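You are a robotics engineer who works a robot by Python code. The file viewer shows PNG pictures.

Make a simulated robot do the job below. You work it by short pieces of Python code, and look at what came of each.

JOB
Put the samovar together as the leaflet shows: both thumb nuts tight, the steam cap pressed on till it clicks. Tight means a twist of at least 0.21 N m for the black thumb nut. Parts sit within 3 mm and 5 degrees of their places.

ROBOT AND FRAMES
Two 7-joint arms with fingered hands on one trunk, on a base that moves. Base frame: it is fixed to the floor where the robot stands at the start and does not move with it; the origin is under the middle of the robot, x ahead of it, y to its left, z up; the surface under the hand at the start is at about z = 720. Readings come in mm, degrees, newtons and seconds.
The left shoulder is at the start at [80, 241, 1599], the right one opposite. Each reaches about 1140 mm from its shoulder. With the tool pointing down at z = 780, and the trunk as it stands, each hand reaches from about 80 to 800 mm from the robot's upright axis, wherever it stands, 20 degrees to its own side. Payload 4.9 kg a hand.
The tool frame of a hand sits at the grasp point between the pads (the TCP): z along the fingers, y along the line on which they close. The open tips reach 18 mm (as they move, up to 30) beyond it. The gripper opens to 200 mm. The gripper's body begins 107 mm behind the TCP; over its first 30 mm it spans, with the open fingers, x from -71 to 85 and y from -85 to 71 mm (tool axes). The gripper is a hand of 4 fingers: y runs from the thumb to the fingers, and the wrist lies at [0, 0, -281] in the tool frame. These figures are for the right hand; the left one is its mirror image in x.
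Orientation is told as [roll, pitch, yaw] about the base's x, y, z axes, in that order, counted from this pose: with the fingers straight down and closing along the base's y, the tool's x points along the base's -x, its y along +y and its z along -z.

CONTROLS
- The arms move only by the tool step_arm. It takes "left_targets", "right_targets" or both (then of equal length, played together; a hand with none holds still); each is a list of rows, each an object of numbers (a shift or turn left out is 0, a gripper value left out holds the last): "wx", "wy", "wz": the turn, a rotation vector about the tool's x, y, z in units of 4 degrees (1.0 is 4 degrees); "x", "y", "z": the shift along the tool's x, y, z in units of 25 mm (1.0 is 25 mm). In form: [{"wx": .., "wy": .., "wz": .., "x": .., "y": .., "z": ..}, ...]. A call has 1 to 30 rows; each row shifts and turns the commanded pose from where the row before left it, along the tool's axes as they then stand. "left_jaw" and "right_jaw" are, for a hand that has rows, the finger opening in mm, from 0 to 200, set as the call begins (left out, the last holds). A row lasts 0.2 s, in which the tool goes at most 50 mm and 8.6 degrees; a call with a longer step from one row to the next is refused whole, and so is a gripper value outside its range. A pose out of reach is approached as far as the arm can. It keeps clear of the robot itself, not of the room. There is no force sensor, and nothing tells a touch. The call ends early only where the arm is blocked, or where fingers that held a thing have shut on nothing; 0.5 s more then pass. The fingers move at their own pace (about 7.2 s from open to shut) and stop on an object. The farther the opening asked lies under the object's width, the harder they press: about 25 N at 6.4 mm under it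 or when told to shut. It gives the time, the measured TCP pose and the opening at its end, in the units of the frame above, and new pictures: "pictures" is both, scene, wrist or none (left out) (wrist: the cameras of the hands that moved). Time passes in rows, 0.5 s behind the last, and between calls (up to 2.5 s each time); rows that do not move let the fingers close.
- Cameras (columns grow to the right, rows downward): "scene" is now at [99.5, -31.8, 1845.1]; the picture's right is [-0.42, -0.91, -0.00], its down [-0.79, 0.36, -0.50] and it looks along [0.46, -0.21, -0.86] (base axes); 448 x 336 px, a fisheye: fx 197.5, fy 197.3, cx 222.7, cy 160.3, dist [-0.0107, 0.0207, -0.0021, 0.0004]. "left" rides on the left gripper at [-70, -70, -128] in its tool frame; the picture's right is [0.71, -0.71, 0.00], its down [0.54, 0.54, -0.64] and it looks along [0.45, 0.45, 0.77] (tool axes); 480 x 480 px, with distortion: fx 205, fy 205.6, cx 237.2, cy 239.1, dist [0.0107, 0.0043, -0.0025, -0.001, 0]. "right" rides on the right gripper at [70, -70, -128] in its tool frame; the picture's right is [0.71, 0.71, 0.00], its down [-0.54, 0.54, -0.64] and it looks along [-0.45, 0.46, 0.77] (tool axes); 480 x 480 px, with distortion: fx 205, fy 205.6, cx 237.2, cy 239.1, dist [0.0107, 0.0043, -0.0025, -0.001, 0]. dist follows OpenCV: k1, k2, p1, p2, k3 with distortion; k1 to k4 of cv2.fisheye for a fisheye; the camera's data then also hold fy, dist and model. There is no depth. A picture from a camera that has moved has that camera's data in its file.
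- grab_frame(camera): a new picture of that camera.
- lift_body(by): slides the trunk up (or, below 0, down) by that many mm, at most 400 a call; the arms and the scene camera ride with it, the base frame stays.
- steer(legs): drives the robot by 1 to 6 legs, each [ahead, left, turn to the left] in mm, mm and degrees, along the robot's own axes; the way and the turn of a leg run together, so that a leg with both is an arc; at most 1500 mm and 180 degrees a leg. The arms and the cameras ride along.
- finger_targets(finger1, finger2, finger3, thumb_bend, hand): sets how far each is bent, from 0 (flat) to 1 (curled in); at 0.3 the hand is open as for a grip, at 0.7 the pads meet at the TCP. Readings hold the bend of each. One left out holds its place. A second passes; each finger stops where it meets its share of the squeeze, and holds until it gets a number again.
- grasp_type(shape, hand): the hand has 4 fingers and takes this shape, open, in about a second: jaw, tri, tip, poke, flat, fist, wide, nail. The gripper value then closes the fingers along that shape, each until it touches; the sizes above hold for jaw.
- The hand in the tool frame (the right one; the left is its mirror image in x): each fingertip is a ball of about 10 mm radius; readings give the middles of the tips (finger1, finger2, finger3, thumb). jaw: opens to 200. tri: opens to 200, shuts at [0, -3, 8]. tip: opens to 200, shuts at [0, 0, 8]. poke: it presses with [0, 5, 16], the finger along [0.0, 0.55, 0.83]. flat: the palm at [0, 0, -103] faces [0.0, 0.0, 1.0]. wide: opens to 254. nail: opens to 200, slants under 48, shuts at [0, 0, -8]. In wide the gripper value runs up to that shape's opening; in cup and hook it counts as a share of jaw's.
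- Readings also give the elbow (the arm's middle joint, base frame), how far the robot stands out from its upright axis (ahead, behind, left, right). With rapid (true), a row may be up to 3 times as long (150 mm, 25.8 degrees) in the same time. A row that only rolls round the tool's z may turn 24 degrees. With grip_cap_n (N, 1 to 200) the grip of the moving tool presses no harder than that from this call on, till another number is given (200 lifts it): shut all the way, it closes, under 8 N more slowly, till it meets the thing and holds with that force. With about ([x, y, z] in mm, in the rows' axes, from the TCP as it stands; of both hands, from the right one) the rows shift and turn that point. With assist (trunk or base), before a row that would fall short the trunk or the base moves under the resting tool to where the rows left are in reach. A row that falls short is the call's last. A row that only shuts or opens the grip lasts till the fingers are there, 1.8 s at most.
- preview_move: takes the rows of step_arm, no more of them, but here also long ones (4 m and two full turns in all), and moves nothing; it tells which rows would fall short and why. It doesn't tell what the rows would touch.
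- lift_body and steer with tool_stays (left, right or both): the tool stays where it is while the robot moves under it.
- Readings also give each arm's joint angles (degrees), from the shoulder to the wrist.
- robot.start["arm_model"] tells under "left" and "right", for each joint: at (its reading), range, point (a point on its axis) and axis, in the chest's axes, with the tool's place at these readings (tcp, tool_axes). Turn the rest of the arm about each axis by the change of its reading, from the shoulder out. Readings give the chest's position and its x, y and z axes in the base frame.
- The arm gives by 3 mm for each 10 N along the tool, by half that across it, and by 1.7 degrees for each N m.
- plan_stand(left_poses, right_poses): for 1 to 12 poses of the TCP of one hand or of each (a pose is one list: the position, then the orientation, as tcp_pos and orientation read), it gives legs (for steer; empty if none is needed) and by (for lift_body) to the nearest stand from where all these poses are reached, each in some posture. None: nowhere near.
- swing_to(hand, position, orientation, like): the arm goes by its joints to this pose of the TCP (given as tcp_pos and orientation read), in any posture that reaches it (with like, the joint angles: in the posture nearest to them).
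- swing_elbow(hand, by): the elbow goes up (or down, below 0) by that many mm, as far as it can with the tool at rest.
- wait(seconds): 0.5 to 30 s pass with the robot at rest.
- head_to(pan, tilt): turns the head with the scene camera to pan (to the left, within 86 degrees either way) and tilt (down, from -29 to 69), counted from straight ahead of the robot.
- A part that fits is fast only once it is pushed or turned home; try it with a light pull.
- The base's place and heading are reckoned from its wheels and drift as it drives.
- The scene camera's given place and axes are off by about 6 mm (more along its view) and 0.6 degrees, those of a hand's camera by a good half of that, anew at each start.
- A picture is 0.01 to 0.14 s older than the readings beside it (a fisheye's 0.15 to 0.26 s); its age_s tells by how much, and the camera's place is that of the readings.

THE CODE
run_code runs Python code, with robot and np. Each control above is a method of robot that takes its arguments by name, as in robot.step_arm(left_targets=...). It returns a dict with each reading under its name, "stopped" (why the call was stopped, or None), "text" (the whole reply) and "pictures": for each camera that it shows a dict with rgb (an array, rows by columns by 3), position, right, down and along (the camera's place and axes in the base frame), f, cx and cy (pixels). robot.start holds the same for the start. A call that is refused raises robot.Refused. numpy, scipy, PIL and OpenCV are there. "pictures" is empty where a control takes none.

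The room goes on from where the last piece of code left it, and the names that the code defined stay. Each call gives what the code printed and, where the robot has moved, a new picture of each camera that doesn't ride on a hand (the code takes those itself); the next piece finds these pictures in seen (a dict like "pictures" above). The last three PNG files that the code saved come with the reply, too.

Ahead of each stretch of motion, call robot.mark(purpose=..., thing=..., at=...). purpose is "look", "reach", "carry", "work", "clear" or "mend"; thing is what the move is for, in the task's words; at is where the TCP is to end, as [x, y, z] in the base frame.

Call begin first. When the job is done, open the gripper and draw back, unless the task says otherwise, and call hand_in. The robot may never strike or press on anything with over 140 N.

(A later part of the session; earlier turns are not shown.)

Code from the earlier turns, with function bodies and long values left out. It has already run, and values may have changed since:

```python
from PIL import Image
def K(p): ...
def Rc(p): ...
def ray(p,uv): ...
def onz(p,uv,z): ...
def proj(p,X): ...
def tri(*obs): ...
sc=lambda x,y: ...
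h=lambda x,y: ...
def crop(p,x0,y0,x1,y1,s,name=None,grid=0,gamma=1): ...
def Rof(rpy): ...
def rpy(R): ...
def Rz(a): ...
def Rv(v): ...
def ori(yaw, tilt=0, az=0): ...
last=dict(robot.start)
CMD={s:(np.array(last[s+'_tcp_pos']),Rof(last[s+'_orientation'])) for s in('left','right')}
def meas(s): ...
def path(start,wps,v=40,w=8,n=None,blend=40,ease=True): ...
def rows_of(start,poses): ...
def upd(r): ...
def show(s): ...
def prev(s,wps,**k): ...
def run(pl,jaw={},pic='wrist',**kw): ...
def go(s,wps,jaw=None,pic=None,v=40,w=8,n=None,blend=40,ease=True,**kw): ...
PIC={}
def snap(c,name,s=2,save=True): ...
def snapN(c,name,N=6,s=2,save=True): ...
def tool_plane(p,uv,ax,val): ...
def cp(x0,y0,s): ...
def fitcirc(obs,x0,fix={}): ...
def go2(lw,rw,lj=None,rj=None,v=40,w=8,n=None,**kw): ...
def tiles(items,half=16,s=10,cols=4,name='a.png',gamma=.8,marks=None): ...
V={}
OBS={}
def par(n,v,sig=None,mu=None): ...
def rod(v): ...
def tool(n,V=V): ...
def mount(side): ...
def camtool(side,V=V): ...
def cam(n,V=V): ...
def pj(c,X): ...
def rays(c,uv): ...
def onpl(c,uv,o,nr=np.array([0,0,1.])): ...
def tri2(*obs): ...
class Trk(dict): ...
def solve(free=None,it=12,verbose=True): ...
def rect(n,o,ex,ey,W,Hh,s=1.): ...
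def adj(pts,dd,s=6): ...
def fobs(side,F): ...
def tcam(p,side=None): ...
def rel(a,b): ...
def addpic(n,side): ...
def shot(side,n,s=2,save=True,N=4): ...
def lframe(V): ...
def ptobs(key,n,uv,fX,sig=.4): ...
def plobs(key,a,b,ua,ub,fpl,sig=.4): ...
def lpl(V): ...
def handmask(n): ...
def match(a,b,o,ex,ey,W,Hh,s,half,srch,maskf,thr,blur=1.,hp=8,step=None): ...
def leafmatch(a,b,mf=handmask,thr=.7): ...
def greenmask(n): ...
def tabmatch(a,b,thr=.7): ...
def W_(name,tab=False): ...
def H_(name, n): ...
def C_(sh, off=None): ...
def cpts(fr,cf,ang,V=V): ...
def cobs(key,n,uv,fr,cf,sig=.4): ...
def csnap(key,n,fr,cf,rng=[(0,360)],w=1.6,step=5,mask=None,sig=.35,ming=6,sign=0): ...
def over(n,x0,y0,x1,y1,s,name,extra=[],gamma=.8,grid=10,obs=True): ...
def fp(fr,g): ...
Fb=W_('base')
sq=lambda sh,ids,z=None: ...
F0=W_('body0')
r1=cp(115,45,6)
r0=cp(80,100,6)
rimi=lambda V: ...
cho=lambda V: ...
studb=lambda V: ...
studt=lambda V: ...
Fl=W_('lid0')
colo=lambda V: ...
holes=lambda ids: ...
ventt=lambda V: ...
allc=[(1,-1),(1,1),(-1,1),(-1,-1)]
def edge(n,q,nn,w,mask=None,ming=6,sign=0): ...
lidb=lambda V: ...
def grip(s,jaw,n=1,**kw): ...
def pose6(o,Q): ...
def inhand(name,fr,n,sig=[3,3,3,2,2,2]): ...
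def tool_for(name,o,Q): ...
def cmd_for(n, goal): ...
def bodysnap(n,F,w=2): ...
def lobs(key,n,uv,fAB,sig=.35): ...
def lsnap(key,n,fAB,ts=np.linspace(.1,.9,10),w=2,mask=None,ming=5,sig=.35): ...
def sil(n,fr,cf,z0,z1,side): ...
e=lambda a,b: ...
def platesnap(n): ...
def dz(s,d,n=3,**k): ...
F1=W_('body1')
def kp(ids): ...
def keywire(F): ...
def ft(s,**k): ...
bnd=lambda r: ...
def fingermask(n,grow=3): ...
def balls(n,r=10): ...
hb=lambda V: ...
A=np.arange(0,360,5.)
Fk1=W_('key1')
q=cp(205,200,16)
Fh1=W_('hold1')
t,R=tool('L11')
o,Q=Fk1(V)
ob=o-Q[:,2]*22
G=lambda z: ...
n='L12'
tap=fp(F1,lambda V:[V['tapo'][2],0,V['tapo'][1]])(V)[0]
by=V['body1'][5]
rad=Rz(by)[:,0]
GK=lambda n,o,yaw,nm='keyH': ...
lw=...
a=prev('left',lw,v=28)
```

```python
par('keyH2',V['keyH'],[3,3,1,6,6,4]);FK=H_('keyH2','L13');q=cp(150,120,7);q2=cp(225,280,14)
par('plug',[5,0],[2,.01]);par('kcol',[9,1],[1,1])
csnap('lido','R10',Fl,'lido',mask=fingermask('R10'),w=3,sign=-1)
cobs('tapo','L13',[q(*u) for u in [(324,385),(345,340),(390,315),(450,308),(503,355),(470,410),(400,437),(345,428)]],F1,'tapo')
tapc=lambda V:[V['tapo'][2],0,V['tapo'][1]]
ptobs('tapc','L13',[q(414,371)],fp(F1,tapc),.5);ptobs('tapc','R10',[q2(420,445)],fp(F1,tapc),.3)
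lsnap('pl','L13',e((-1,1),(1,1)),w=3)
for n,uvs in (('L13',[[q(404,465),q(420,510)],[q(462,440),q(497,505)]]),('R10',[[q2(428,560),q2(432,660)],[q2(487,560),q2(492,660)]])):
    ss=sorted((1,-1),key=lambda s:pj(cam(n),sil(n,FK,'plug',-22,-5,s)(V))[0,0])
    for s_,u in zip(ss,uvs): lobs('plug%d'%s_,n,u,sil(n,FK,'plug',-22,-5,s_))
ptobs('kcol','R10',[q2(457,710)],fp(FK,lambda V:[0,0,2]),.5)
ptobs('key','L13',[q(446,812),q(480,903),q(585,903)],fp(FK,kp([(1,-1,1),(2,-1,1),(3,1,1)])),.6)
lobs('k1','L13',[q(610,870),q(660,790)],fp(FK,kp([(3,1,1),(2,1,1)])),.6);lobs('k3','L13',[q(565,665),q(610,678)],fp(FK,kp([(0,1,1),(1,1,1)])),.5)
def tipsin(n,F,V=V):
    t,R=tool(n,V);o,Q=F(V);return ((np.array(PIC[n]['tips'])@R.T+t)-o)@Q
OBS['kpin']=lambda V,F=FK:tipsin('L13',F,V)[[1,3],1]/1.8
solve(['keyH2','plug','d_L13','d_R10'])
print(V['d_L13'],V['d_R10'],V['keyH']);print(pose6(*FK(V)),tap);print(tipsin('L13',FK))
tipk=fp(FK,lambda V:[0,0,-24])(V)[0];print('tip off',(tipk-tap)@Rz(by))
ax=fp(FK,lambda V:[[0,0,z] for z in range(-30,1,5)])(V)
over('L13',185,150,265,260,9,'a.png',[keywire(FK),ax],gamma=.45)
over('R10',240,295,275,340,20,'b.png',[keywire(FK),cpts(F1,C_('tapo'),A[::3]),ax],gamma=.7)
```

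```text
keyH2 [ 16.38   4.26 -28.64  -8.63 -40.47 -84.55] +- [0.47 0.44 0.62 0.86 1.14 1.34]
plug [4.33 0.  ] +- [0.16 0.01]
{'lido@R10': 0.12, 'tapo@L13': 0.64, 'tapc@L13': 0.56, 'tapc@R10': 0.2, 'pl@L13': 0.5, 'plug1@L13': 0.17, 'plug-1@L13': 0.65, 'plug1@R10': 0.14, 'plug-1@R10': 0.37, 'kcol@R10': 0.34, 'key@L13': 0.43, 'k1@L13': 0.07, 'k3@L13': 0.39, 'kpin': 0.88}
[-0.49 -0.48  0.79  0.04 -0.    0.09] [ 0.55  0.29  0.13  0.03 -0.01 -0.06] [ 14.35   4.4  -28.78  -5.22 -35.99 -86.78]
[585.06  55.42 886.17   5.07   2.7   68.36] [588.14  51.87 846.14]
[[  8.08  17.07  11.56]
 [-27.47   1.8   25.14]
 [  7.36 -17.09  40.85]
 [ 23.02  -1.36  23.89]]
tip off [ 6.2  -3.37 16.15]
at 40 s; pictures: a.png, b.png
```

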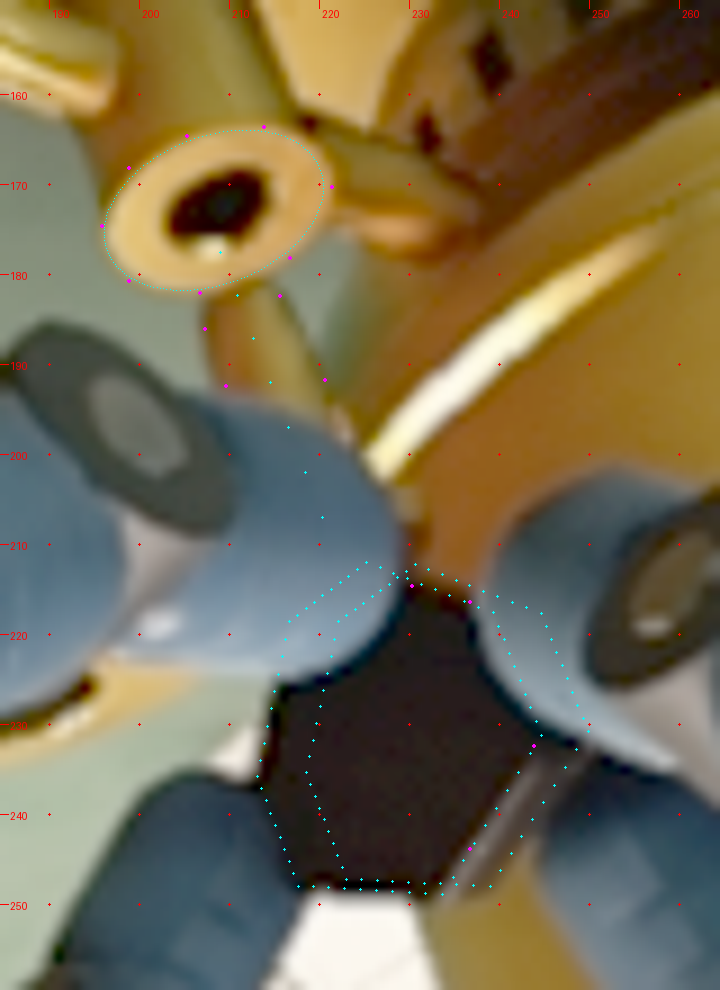

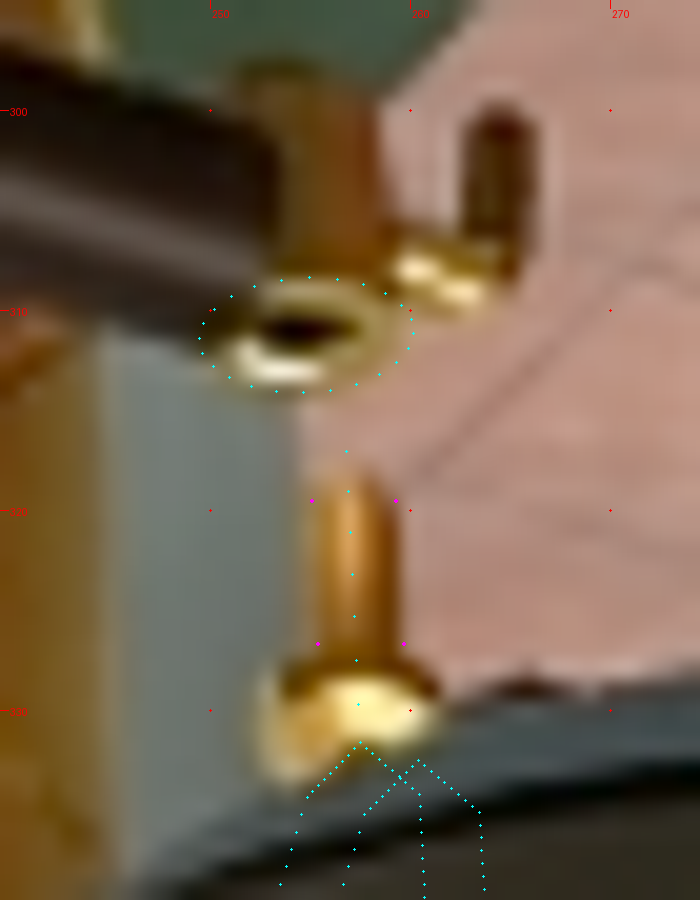

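```python
go('left',[GK('L13',tap+[0,0,28],by-90,'keyH2')],n=3)
L14=shot('left','L14',save=False);R11=shot('right','R11',save=False)
def keycheck(nl,nr):
    csnap('lido',nr,Fl,'lido',mask=fingermask(nr),w=3,sign=-1)
    for w in(3,1.5):
        lsnap('pl',nl,e((-1,1),(1,1)),w=w);csnap('tapo',nl,F1,'tapo',[(-110,110)],step=12,w=w,sign=-1,mask=fingermask(nl,0));solve(['d_'+nl,'d_'+nr],verbose=False)
    FK=H_('keyH2',nl);ax=fp(FK,lambda V:[[0,0,z] for z in range(-24,1,4)])(V)
    print(pose6(*FK(V)),'tip off',(ax[0]-tap)@Rz(by),V['d_'+nl])
    a=over(nl,185,150,265,260,8,None,[keywire(FK),ax],gamma=.45)
    b_=over(nr,240,292,275,336,20,None,[keywire(FK),cpts(F1,C_('tapo'),A[::3]),ax],gamma=.7)
    Image.fromarray(np.hstack([np.array(a),np.array(b_)])).save('a.png')
keycheck('L14','R11')
```

```text
left t 41.4 pos [586.3  63.3 905.4] ori [10.6, 40.3, 153.5] err [ 0.2  0.7 -0.7] [-0.4   0.15 -0.01] w 12.5 stop None
   q [-7.9, -10.7, -0.3, 101.6, 26.2, -57.6, -119.8] tips [[-22.1, 0.4, 7.6], [-0.9, 34.9, 14.1], [22.9, 0.2, 7.3], [-0.4, -15.2, 7.0]] chest [4.8, -0.1, 1598.8]
[585.7   52.11 875.12  -0.06   0.07  65.15] tip off [2.32 0.84 4.98] [-1.74 -0.44  0.98  0.05  0.03  0.1 ]
at 41 s; pictures: scene, a.png
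```

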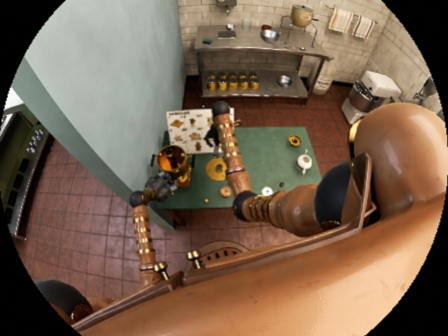

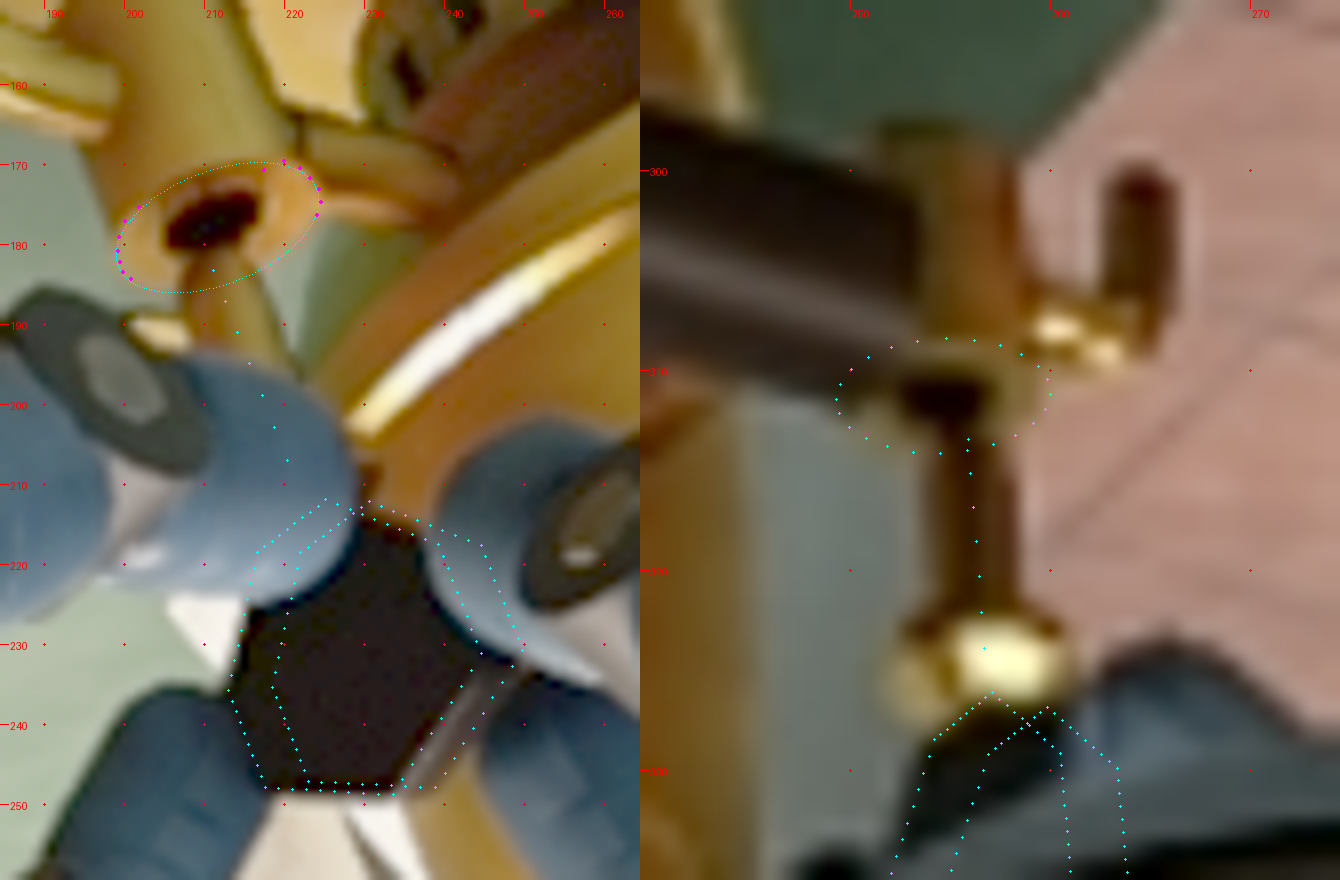

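```python
go('left',[GK('L14',tap+[0,0,26.5],by-90,'keyH2'),GK('L14',tap+[0,0,16],by-90,'keyH2')],n=4,blend=0)
L15=shot('left','L15',save=False);R12=shot('right','R12',save=False);keycheck('L15','R12')
```

```text
left t 42.4 pos [590.1  61.9 892.3] ori [10.5, 40.3, 153.5] err [ 1.6 -0.5 -0.9] [-0.4   0.18  0.12] w 12.5 stop None
   q [-7.9, -10.2, -0.3, 99.3, 26.6, -56.0, -120.7] tips [[-22.1, 0.4, 7.6], [-0.9, 34.9, 14.1], [22.9, 0.2, 7.3], [-0.4, -15.2, 7.0]] chest [4.8, -0.2, 1598.8]
[588.98  51.18 862.62  -0.01   0.02  65.15] tip off [-1.05  0.29 -7.52] [-1.78 -0.42  0.63  0.06  0.03  0.11]
at 42 s; pictures: scene, a.png
```

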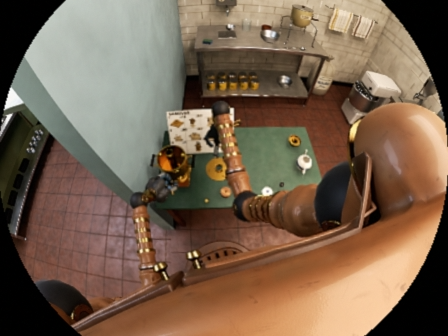

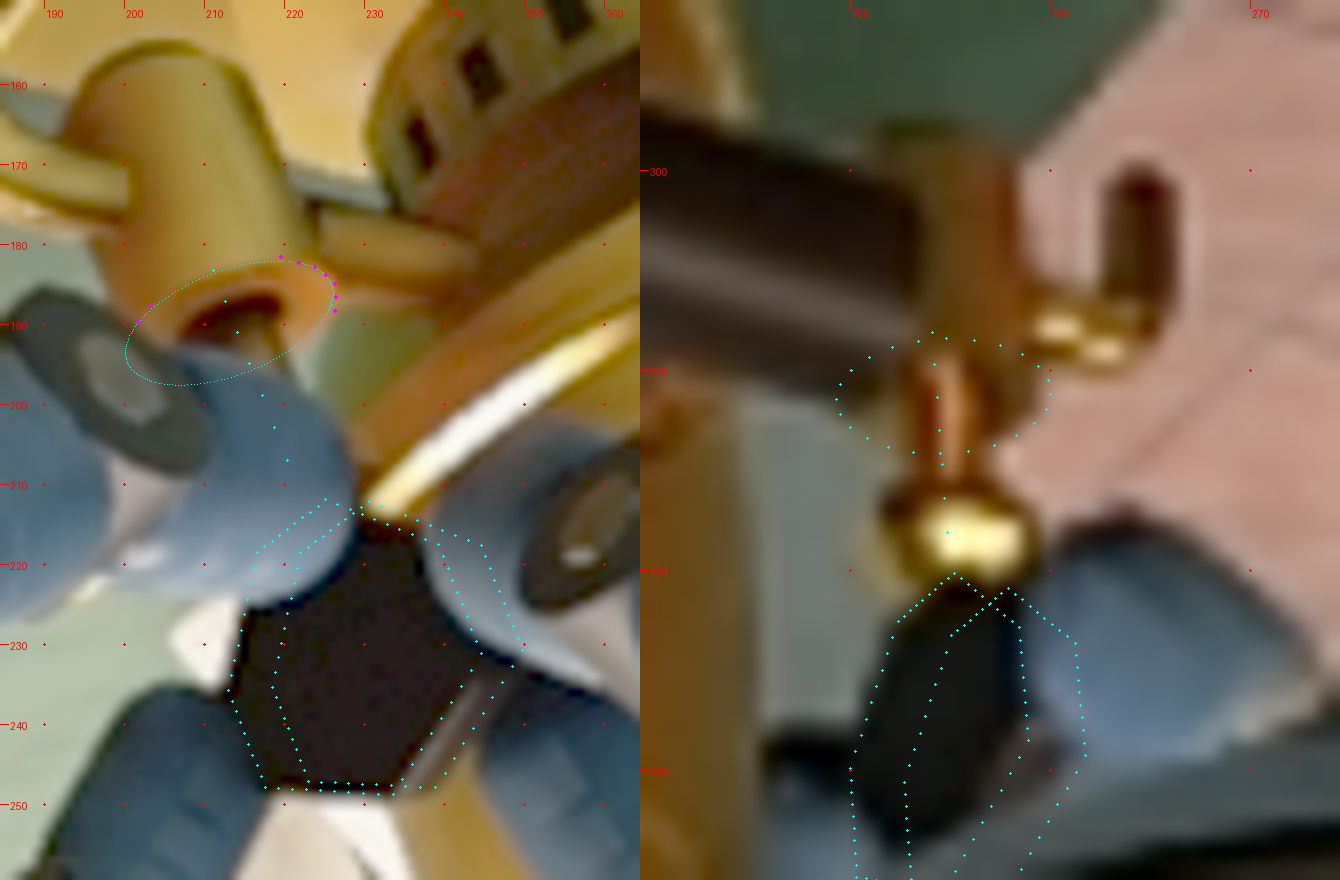

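```python
dz('left',rad*.7+[0,0,-17.5],4)
L16=shot('left','L16',save=False);R13=shot('right','R13',save=False);keycheck('L16','R13')
```

```text
left t 43.4 pos [588.9  62.6 873.7] ori [10.5, 40.4, 153.5] err [ 1.  -0.1 -2. ] [-0.44  0.09  0.12] w 12.4 stop None
   q [-8.0, -10.1, -0.2, 96.9, 27.4, -53.8, -122.0] tips [[-22.1, 0.4, 7.6], [-0.9, 34.9, 14.1], [22.9, 0.2, 7.3], [-0.4, -15.2, 7.0]] chest [4.7, 0.1, 1598.9]
[588.29  51.89 844.79   0.01  -0.08  65.22] tip off [ -0.16  -0.09 -25.35] [-1.71 -0.07  1.13  0.07  0.    0.11]
at 43 s; pictures: scene, a.png
```

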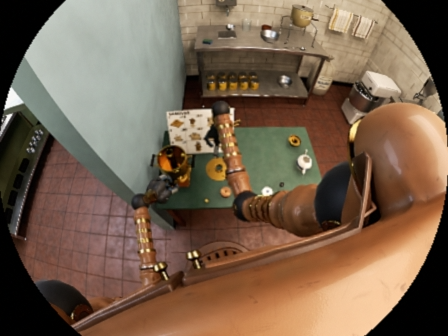

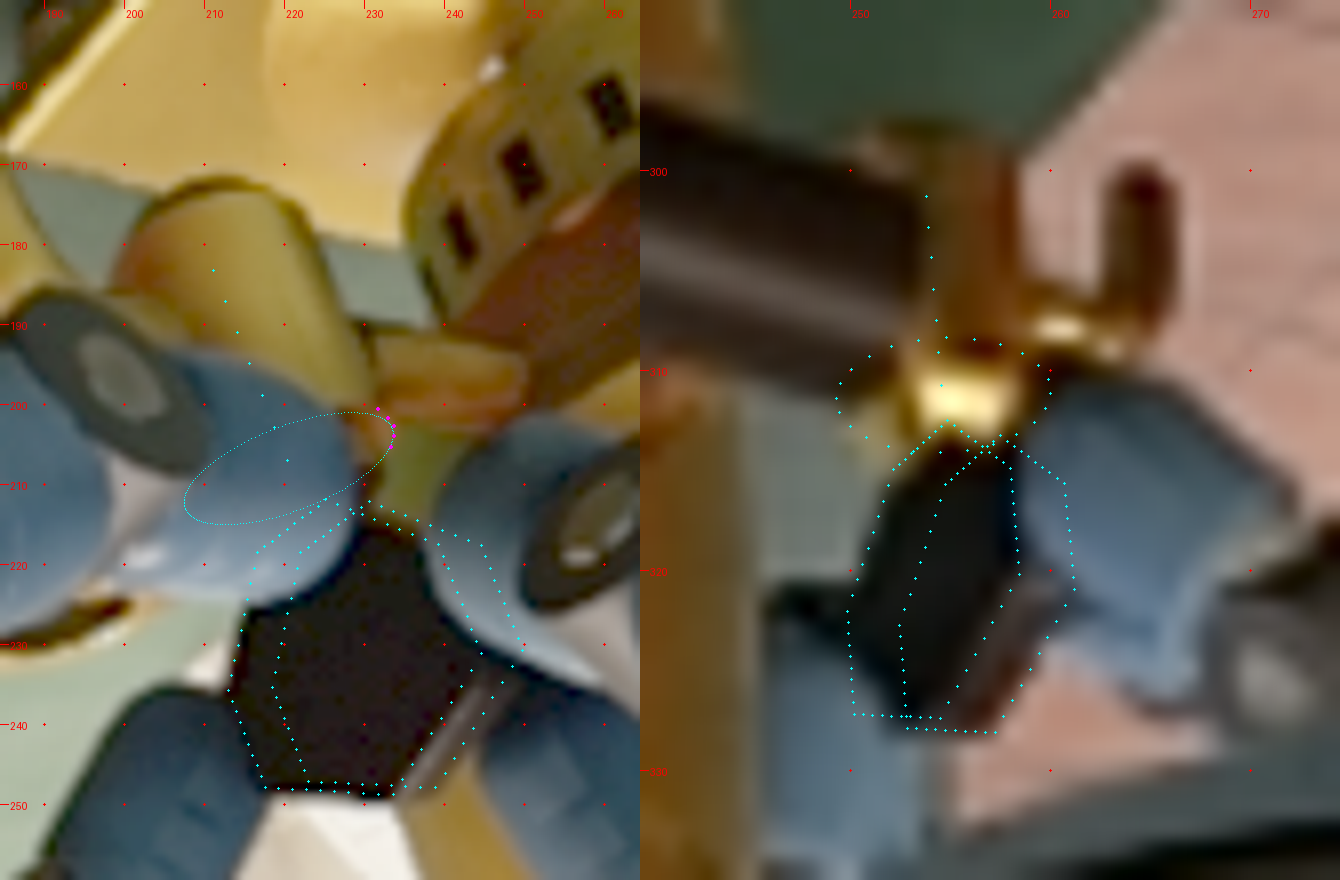

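```python
robot.mark(purpose='clear',thing='tap key',at=[586,64,918])
ft('left',finger2=bnd(45),thumb_bend=bnd(30))
L17=shot('left','L17',save=False);R14=shot('right','R14',save=False);keycheck('L17','R14')
```

```text
left t 44.7 pos [589.8  62.  875.2] ori [10.5, 40.3, 153.5] err [ 1.9 -0.7 -0.5] [-0.4   0.18  0.12] w 21.3 stop None
   q [-8.0, -10.0, -0.2, 96.7, 27.4, -53.8, -122.0] tips [[-23.3, -0.4, 8.0], [0.3, 45.5, 10.9], [22.9, 0.2, 7.3], [-0.3, -29.6, 7.9]] chest [4.8, -0.3, 1598.8]
   bend [0.65, 0.55, 0.65, 0.62]
[588.18  51.55 844.1   -0.03  -0.01  65.14] tip off [ -0.19   0.29 -26.04] [-1.87 -0.06  0.04  0.06  0.01  0.1 ]
at 45 s; pictures: scene, a.png
```

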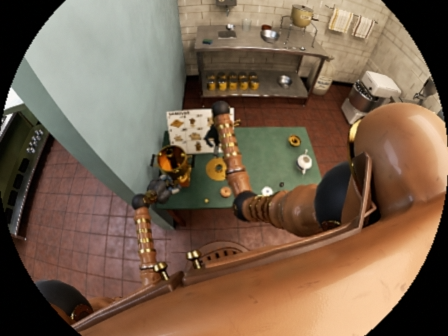

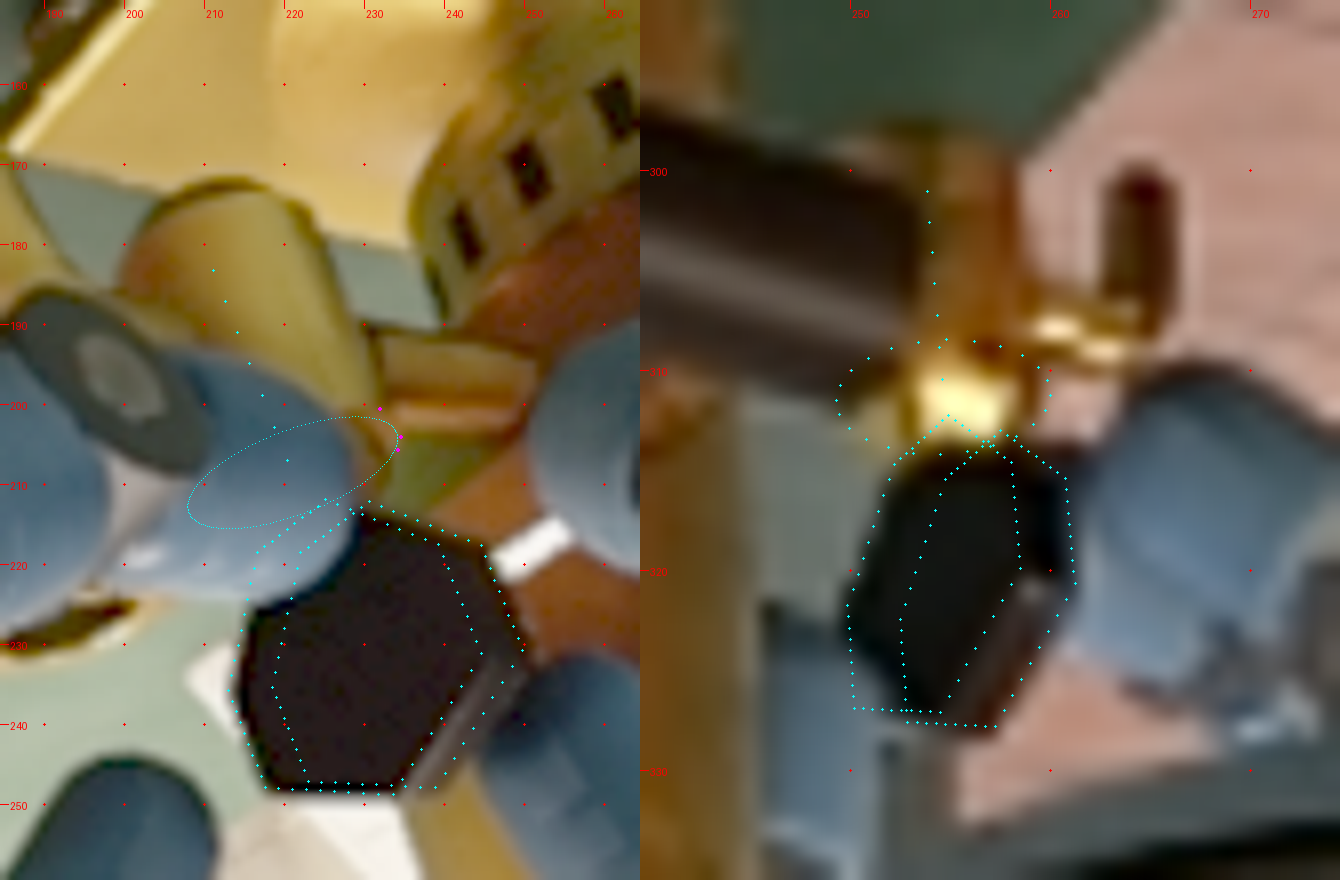

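```python
axis=V['body1'][:3]*[1,1,0]
lw=[(CMD['left'][0]+[0,0,52],None),(CMD['left'][0]+rad*30+[0,0,85],ori(-190,45,-25)),(axis+rad*190+[0,0,990],ori(-160,47,-25))]
lid=V['lid0'];g=cmd_for('R14',(np.array([lid[0],lid[1],V['zt'][0]+V['lido'][1]+20.5]),ori(lid[2]-135)));print(g[0],rpy(g[1]))
a=prev('left',lw,v=22);b_=prev('right',[g])
if 'every row' in a['text'] and 'every row' in b_['text']:
    robot.mark(purpose='reach',thing='lid',at=[646,-257,744])
    pl=path(CMD['left'],lw,18,6,14,10);pr=path(CMD['right'],[(g[0]+[0,0,60],g[1]),g],20,8,14,10)
    run({'left':pl,'right':pr},{'right':72},None)
    R15=shot('right','R15');L18=shot('left','L18');n='R15'
    for w in(3,1.5): csnap('lido',n,Fl,'lido',mask=fingermask(n),w=w,sign=-1);csnap('coli',n,Fl,'coli',[(-80,80)],w=w,mask=fingermask(n));solve(['d_'+n],verbose=w<2)
    print(tipsin(n,Fl),V['d_'+n])
```

```text
[ 647.43 -258.75  740.  ] [-0.25  0.08 48.62]
10 every row is in reach
left fingertips at the last pose, as now bent (base frame): [[515.0, 68.0, 972.0], [541.0, 38.0, 1006.0], [549.0, 88.0, 996.0], [528.0, 102.0, 968.0]]
7 every row is in reach
right fingertips at the last pose, as now bent (base frame): [[615.0, -296.0, 734.0], [610.0, -227.0, 734.0], [680.0, -223.0, 734.0], [684.0, -292.0, 735.0]]
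left t 48.7 pos [524.4  80.1 989. ] ori [38.0, 31.0, -149.0] err [-1.9 -0.5 -1. ] [-0.68 -0.24 -0.13] w 22.0 stop None
   q [4.4, -25.1, -12.7, 120.6, 12.3, -51.5, -68.6] tips [[-23.3, -0.4, 8.0], [-0.4, 43.8, 8.0], [22.9, 0.2, 7.3], [-0.3, -29.6, 7.9]] chest [-1.0, 1.7, 1600.7]
right t 48.7 pos [ 653.6 -256.2  759.8] ori [-0.2, -3.0, 48.8] err [ 6.2  2.5 19.8] [ 2.35 -2.    0.19] w 70.3 stop None
   q [-18.6, 20.1, 34.2, 57.0, -8.9, -72.6, -150.3] tips [[46.3, 0.3, 8.5], [0.2, 46.1, 8.0], [-39.6, 3.1, 6.3], [0.3, -45.2, 7.6]] chest [-1.0, 1.7, 1600.7]
few edges coli R15
few edges lido R15
few edges coli R15
{'lido@R15': 1.89}
[[ 26.3   31.29  30.73]
 [ 26.42 -33.63  33.56]
 [-32.02 -31.51  37.54]
 [-38.31  30.75  34.26]] [-0.56  0.   -0.12  0.    0.02 -0.  ]
at 49 s; pictures: scene, R15.png, L18.png
```

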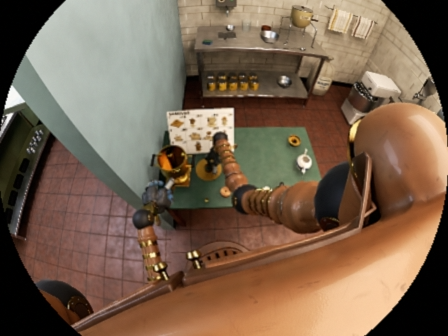

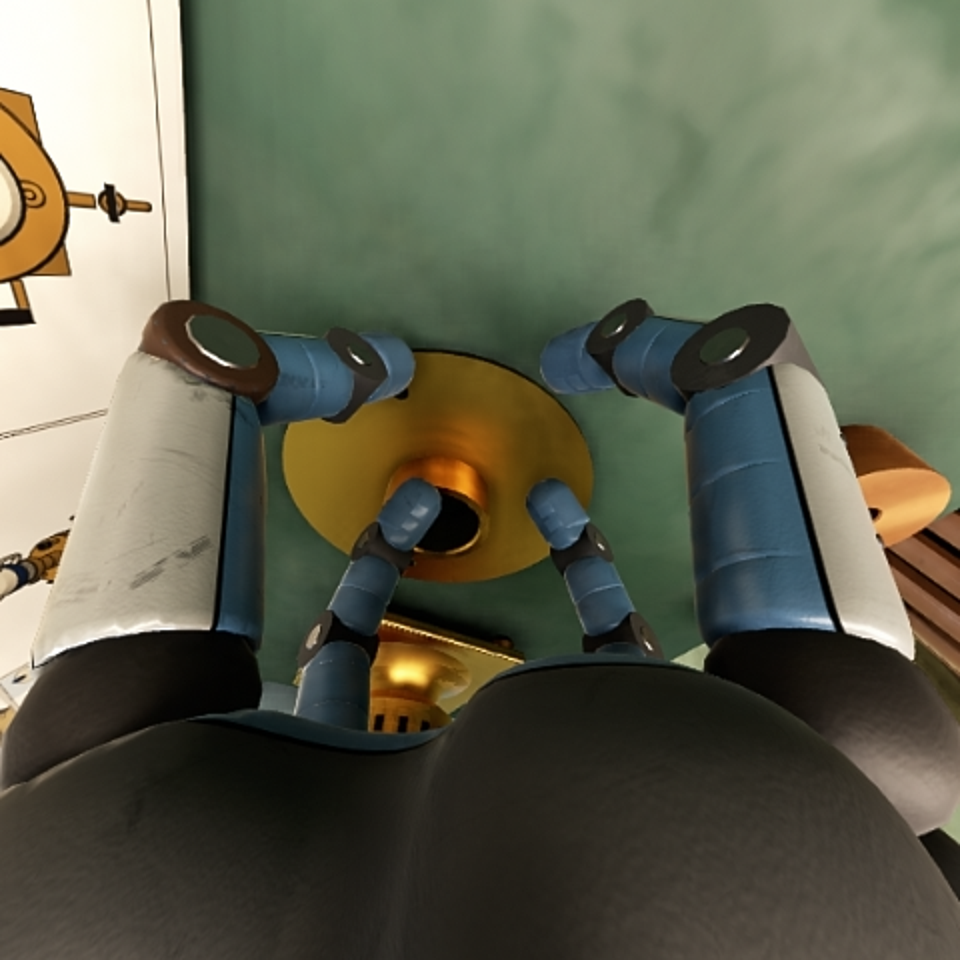

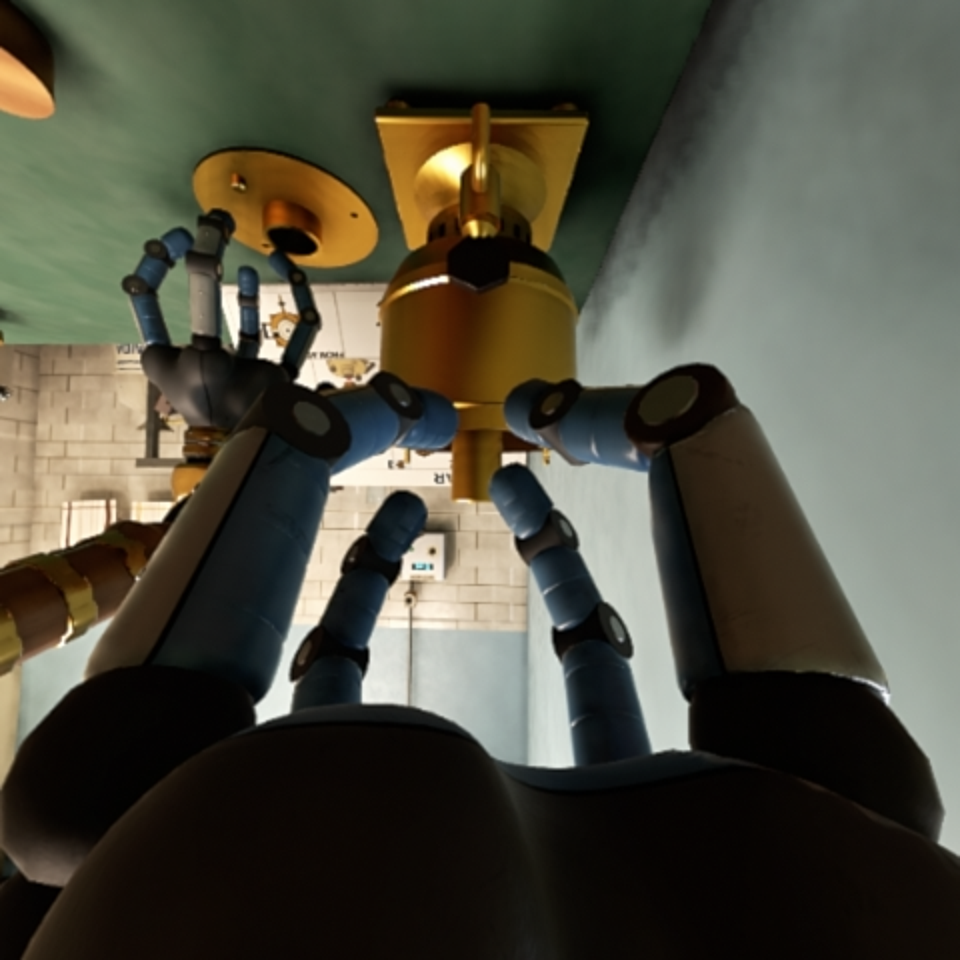

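```python
for k in('lido@R15','coli@R15'): OBS.pop(k,None)
V['d_R15'][:]=0
print(last['text'])
ex_=[cpts(Fl,C_('lido'),A),cpts(Fl,colo,A),cpts(Fh1,C_('holt'),A),fp(Fb,sq('plate',allc))(V)]
o,ex,up=lframe(V);ex_.append(np.array([o+ex*t for t in range(0,430,5)]))
over('R15',0,0,480,400,2.5,'a.png',ex_);over('L18',0,0,320,260,4,'b.png',ex_+[balls('R15')]);over('R14',0,0,480,400,2.5,'c.png',ex_)
```

```text
time_s: 48.7
left_tcp_pos: [524.4, 80.1, 989.0]
left_orientation: [38.0, 31.0, -149.0]
left_gripper_width: 22.0
left_shape: fingers
left_bend: [0.65, 0.56, 0.65, 0.62]
left_fingertips: [[-23.3, -0.4, 8.0], [-0.4, 43.8, 8.0], [22.9, 0.2, 7.3], [-0.3, -29.6, 7.9]]
left_joint angles: [4.4, -25.1, -12.7, 120.6, 12.3, -51.5, -68.6]
left_elbow: [-74.2, 219.2, 1177.7]
right_tcp_pos: [653.6, -256.2, 759.8]
right_orientation: [-0.2, -3.0, 48.8]
right_gripper_width: 70.3
right_shape: jaw
right_bend: [0.56, 0.56, 0.59, 0.56]
right_fingertips: [[46.3, 0.3, 8.5], [0.2, 46.1, 8.0], [-39.6, 3.1, 6.3], [0.3, -45.2, 7.6]]
right_joint angles: [-18.6, 20.1, 34.2, 57.0, -8.9, -72.6, -150.3]
right_elbow: [263.5, -204.7, 1190.8]
left joints allow a turn about the tool's z of: [190.0, -10.0]
right joints allow a turn about the tool's z of: [350.0, -30.0]
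trunk travel left (down, up): [-617.0, 223.0]
robot x, y, heading: [-4.8, -2.6, 0.2]
stands out: [732.0, 300.0, 326.0, 389.0]
chest position: [-1.0, 1.7, 1600.7]
chest axes: [[1.0, -0.0003, 0.0008], [0.0003, 1.0, -0.0009], [-0.0008, 0.0009, 1.0]]
head pan, tilt: [-24.5, 59.6]
at 49 s; pictures: a.png, b.png, c.png
```

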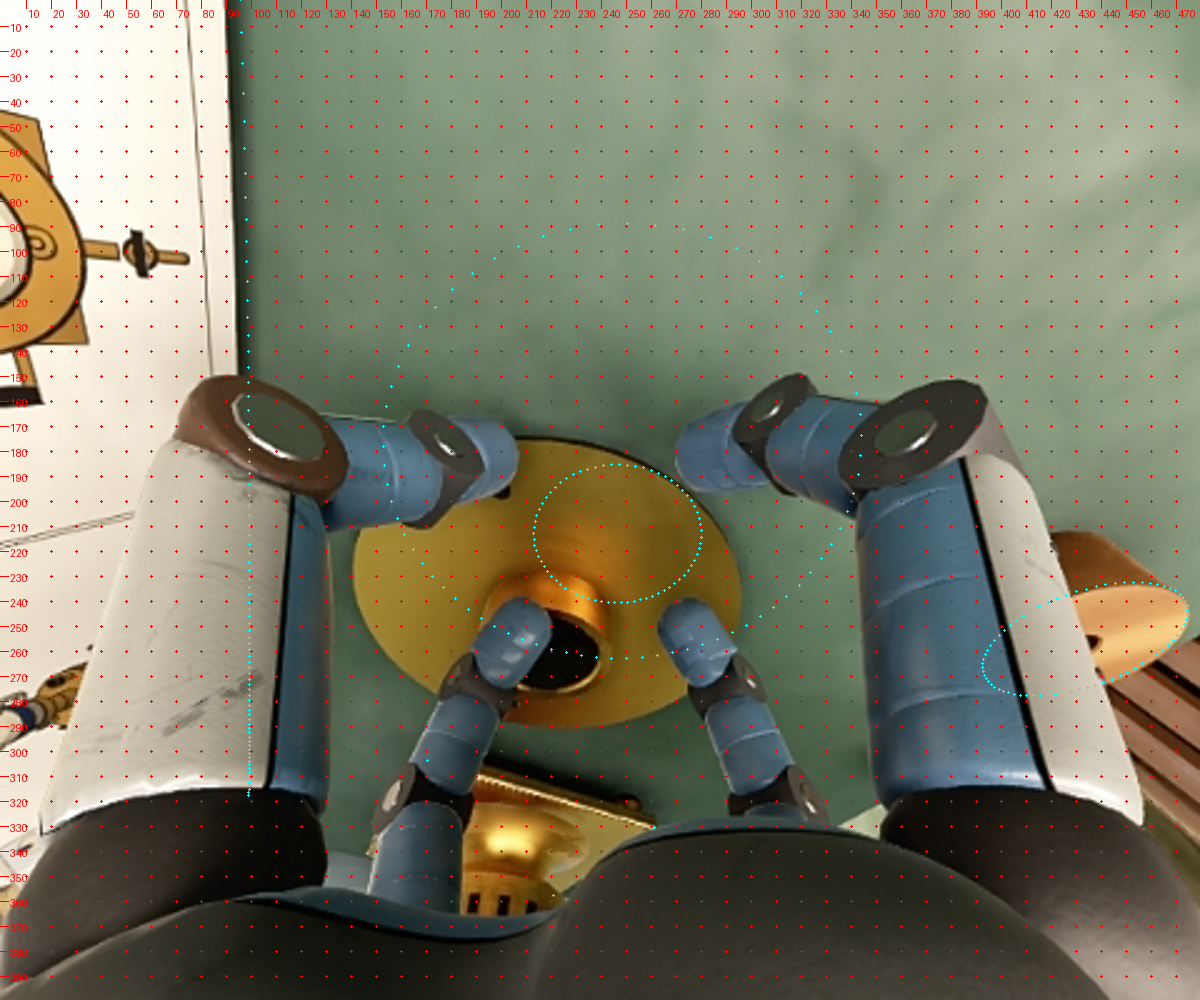

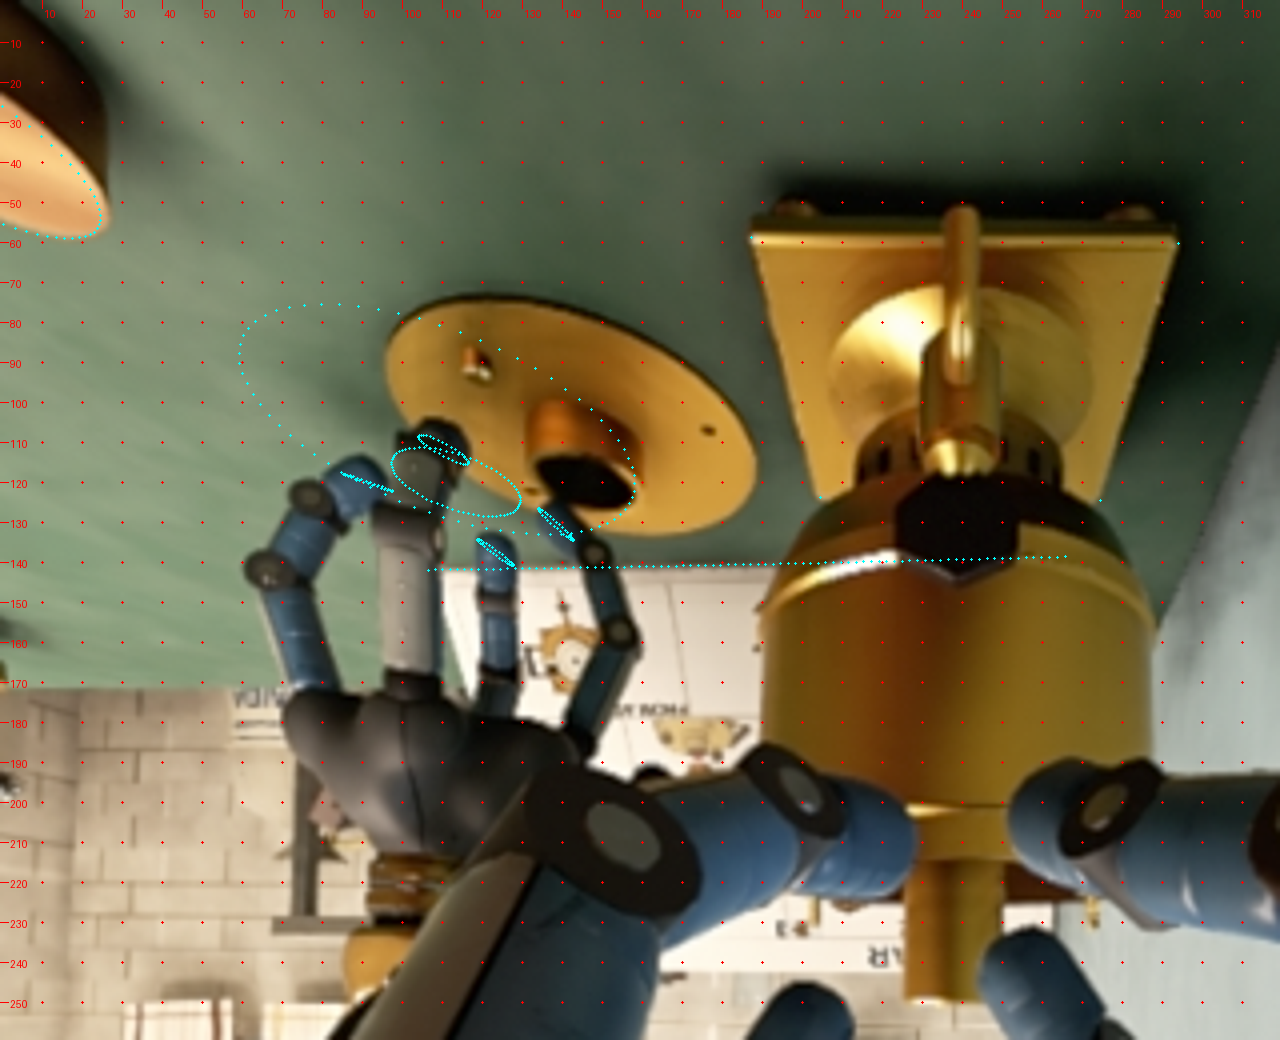

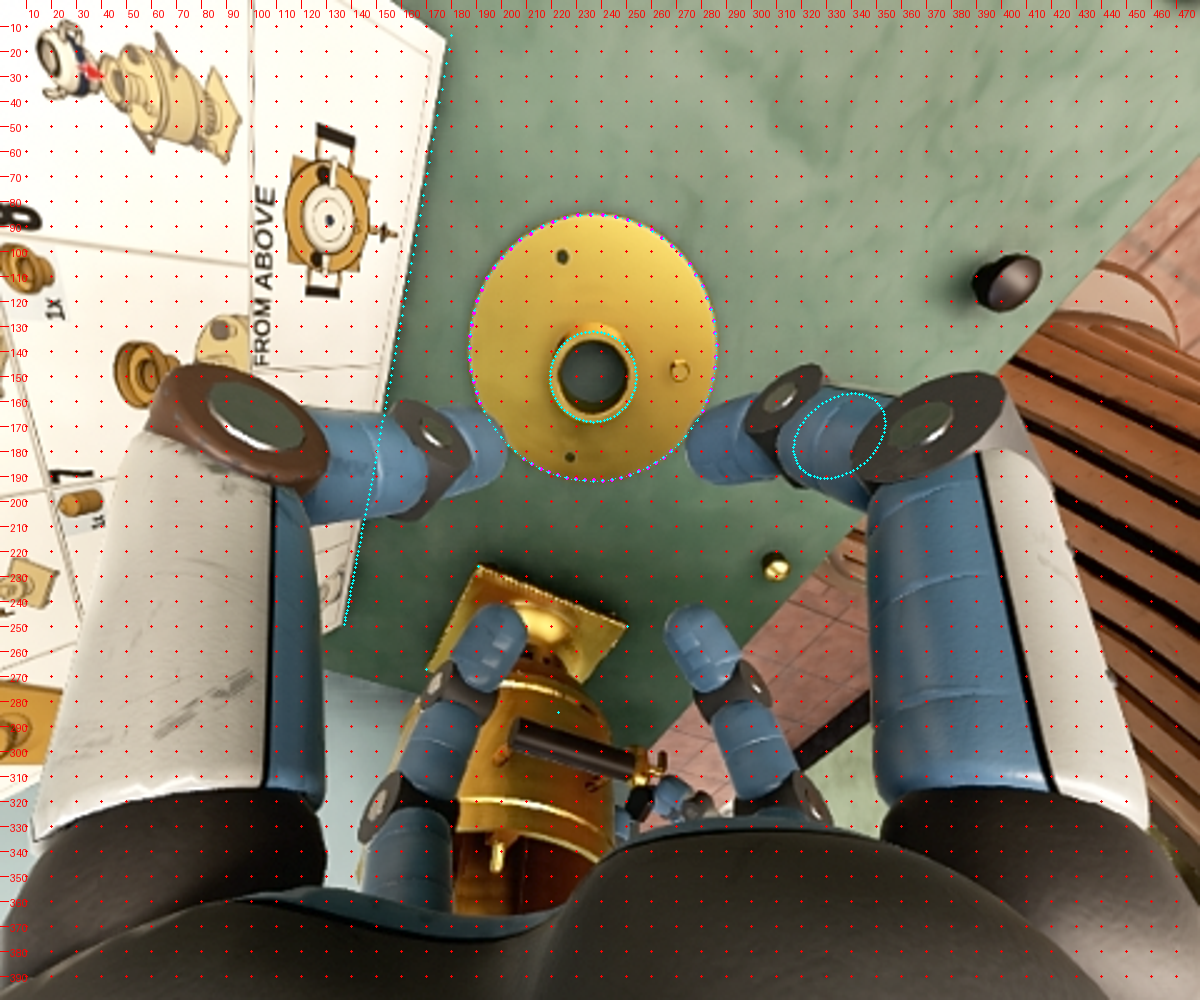

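```python
par('lid1',[670,-190,183],[50,50,30]);Fl1=W_('lid1');q=cp(0,0,4);q2=cp(0,0,2.5)
cobs('lido','L18',[q(*u) for u in [(385,360),(490,299),(650,345),(757,465),(660,535),(560,512)]],Fl1,'lido')
cobs('lido','R15',[q2(*u) for u in [(352,570),(560,442),(680,490),(742,595),(570,727)]],Fl1,'lido')
ptobs('hole','L18',[q(709,431),q(531,492)],fp(Fl1,holes([-1,1])),.3);ptobs('hole','R15',[q2(502,492)],fp(Fl1,holes([1])),.6)
solve(['lid1'])
csnap('lido','L18',Fl1,'lido',[(-60,200)],sign=-1);csnap('lido','R15',Fl1,'lido',mask=fingermask('R15'),sign=-1)
for n in('L18',):
    lsnap('pl',n,e((-1,1),(1,1)));lsnap('pr',n,e((-1,-1),(1,-1)));lsnap('pf',n,e((-1,-1),(-1,1)),w=1.2)
solve(['lid1','d_L18','d_R15'])
print(tipsin('R15',Fl1))
over('L18',80,60,280,160,6,'b.png')
```

```text
lid1 [ 670.97 -196.52  179.57] +- [0.24 0.25 0.35]
{'lido@L18': 0.92, 'lido@R15': 0.67, 'hole@L18': 0.32, 'hole@R15': 0.57}
lid1 [ 672.07 -196.17  179.39] +- [0.38 0.41 0.33]
{'lido@L18': 0.3, 'lido@R15': 0.29, 'hole@L18': 0.2, 'hole@R15': 0.71, 'pl@L18': 0.18, 'pr@L18': 0.32, 'pf@L18': 0.28}
[[ 47.51  93.61  30.66]
 [ 52.42  28.87  33.46]
 [ -6.02  26.68  37.46]
 [-16.88  88.31  34.19]]
at 49 s; pictures: b.png
```

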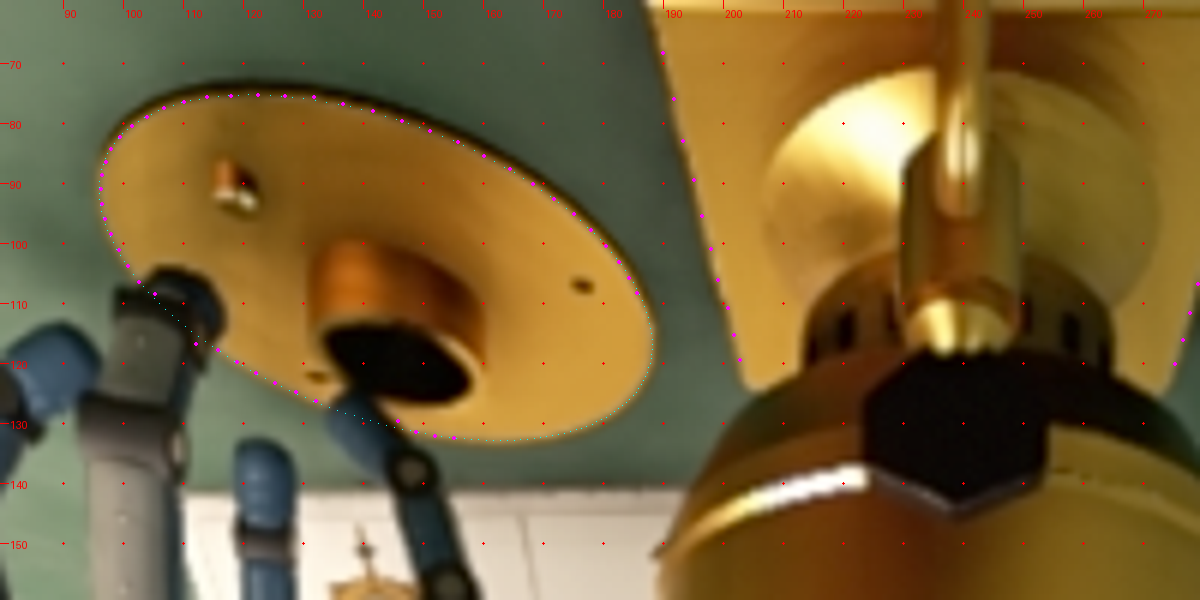

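```python
o,Q=F0(V)
for a,b_ in [(r0(815,842),r1(1110,785)),(r0(787,1040),r1(1043,1035))]:
    X,e_=tri2(('R0',a),('R1',b_));print((X-o)@Q,e_, fp(F1,lambda V:(X-o)@Q)(V))
t,R=tool('R15');c=cam('L18');nr=(t-c[0]);nr-=R[:,2]*(nr@R[:,2]);nr/=np.linalg.norm(nr)
for u in [(285,725),(300,780),(355,835),(385,860),(372,915),(345,960),(470,860),(530,810),(590,760),(560,725),(450,710)]:
    X=R.T@(onpl(c,[q(*u)],t,nr)[0]-t);print(u,np.hypot(*X[:2]).round(0),X[2].round(0))
crop(L18,55,140,175,260,9,'a.png',10,.5)
```

```text
[  35.18 -118.37  140.18] [0.5, 0.5] [[716.62 122.68 921.46]]
[ -37.13 -118.47  142.78] [0.4, 0.4] [[782.25  92.32 924.04]]
(285, 725) 66.0 -124.0
(300, 780) 59.0 -148.0
(355, 835) 37.0 -170.0
(385, 860) 24.0 -180.0
(372, 915) 27.0 -208.0
(345, 960) 36.0 -231.0
(470, 860) 11.0 -175.0
(530, 810) 37.0 -144.0
(590, 760) 64.0 -111.0
(560, 725) 47.0 -95.0
(450, 710) 3.0 -100.0
at 49 s; pictures: a.png
```

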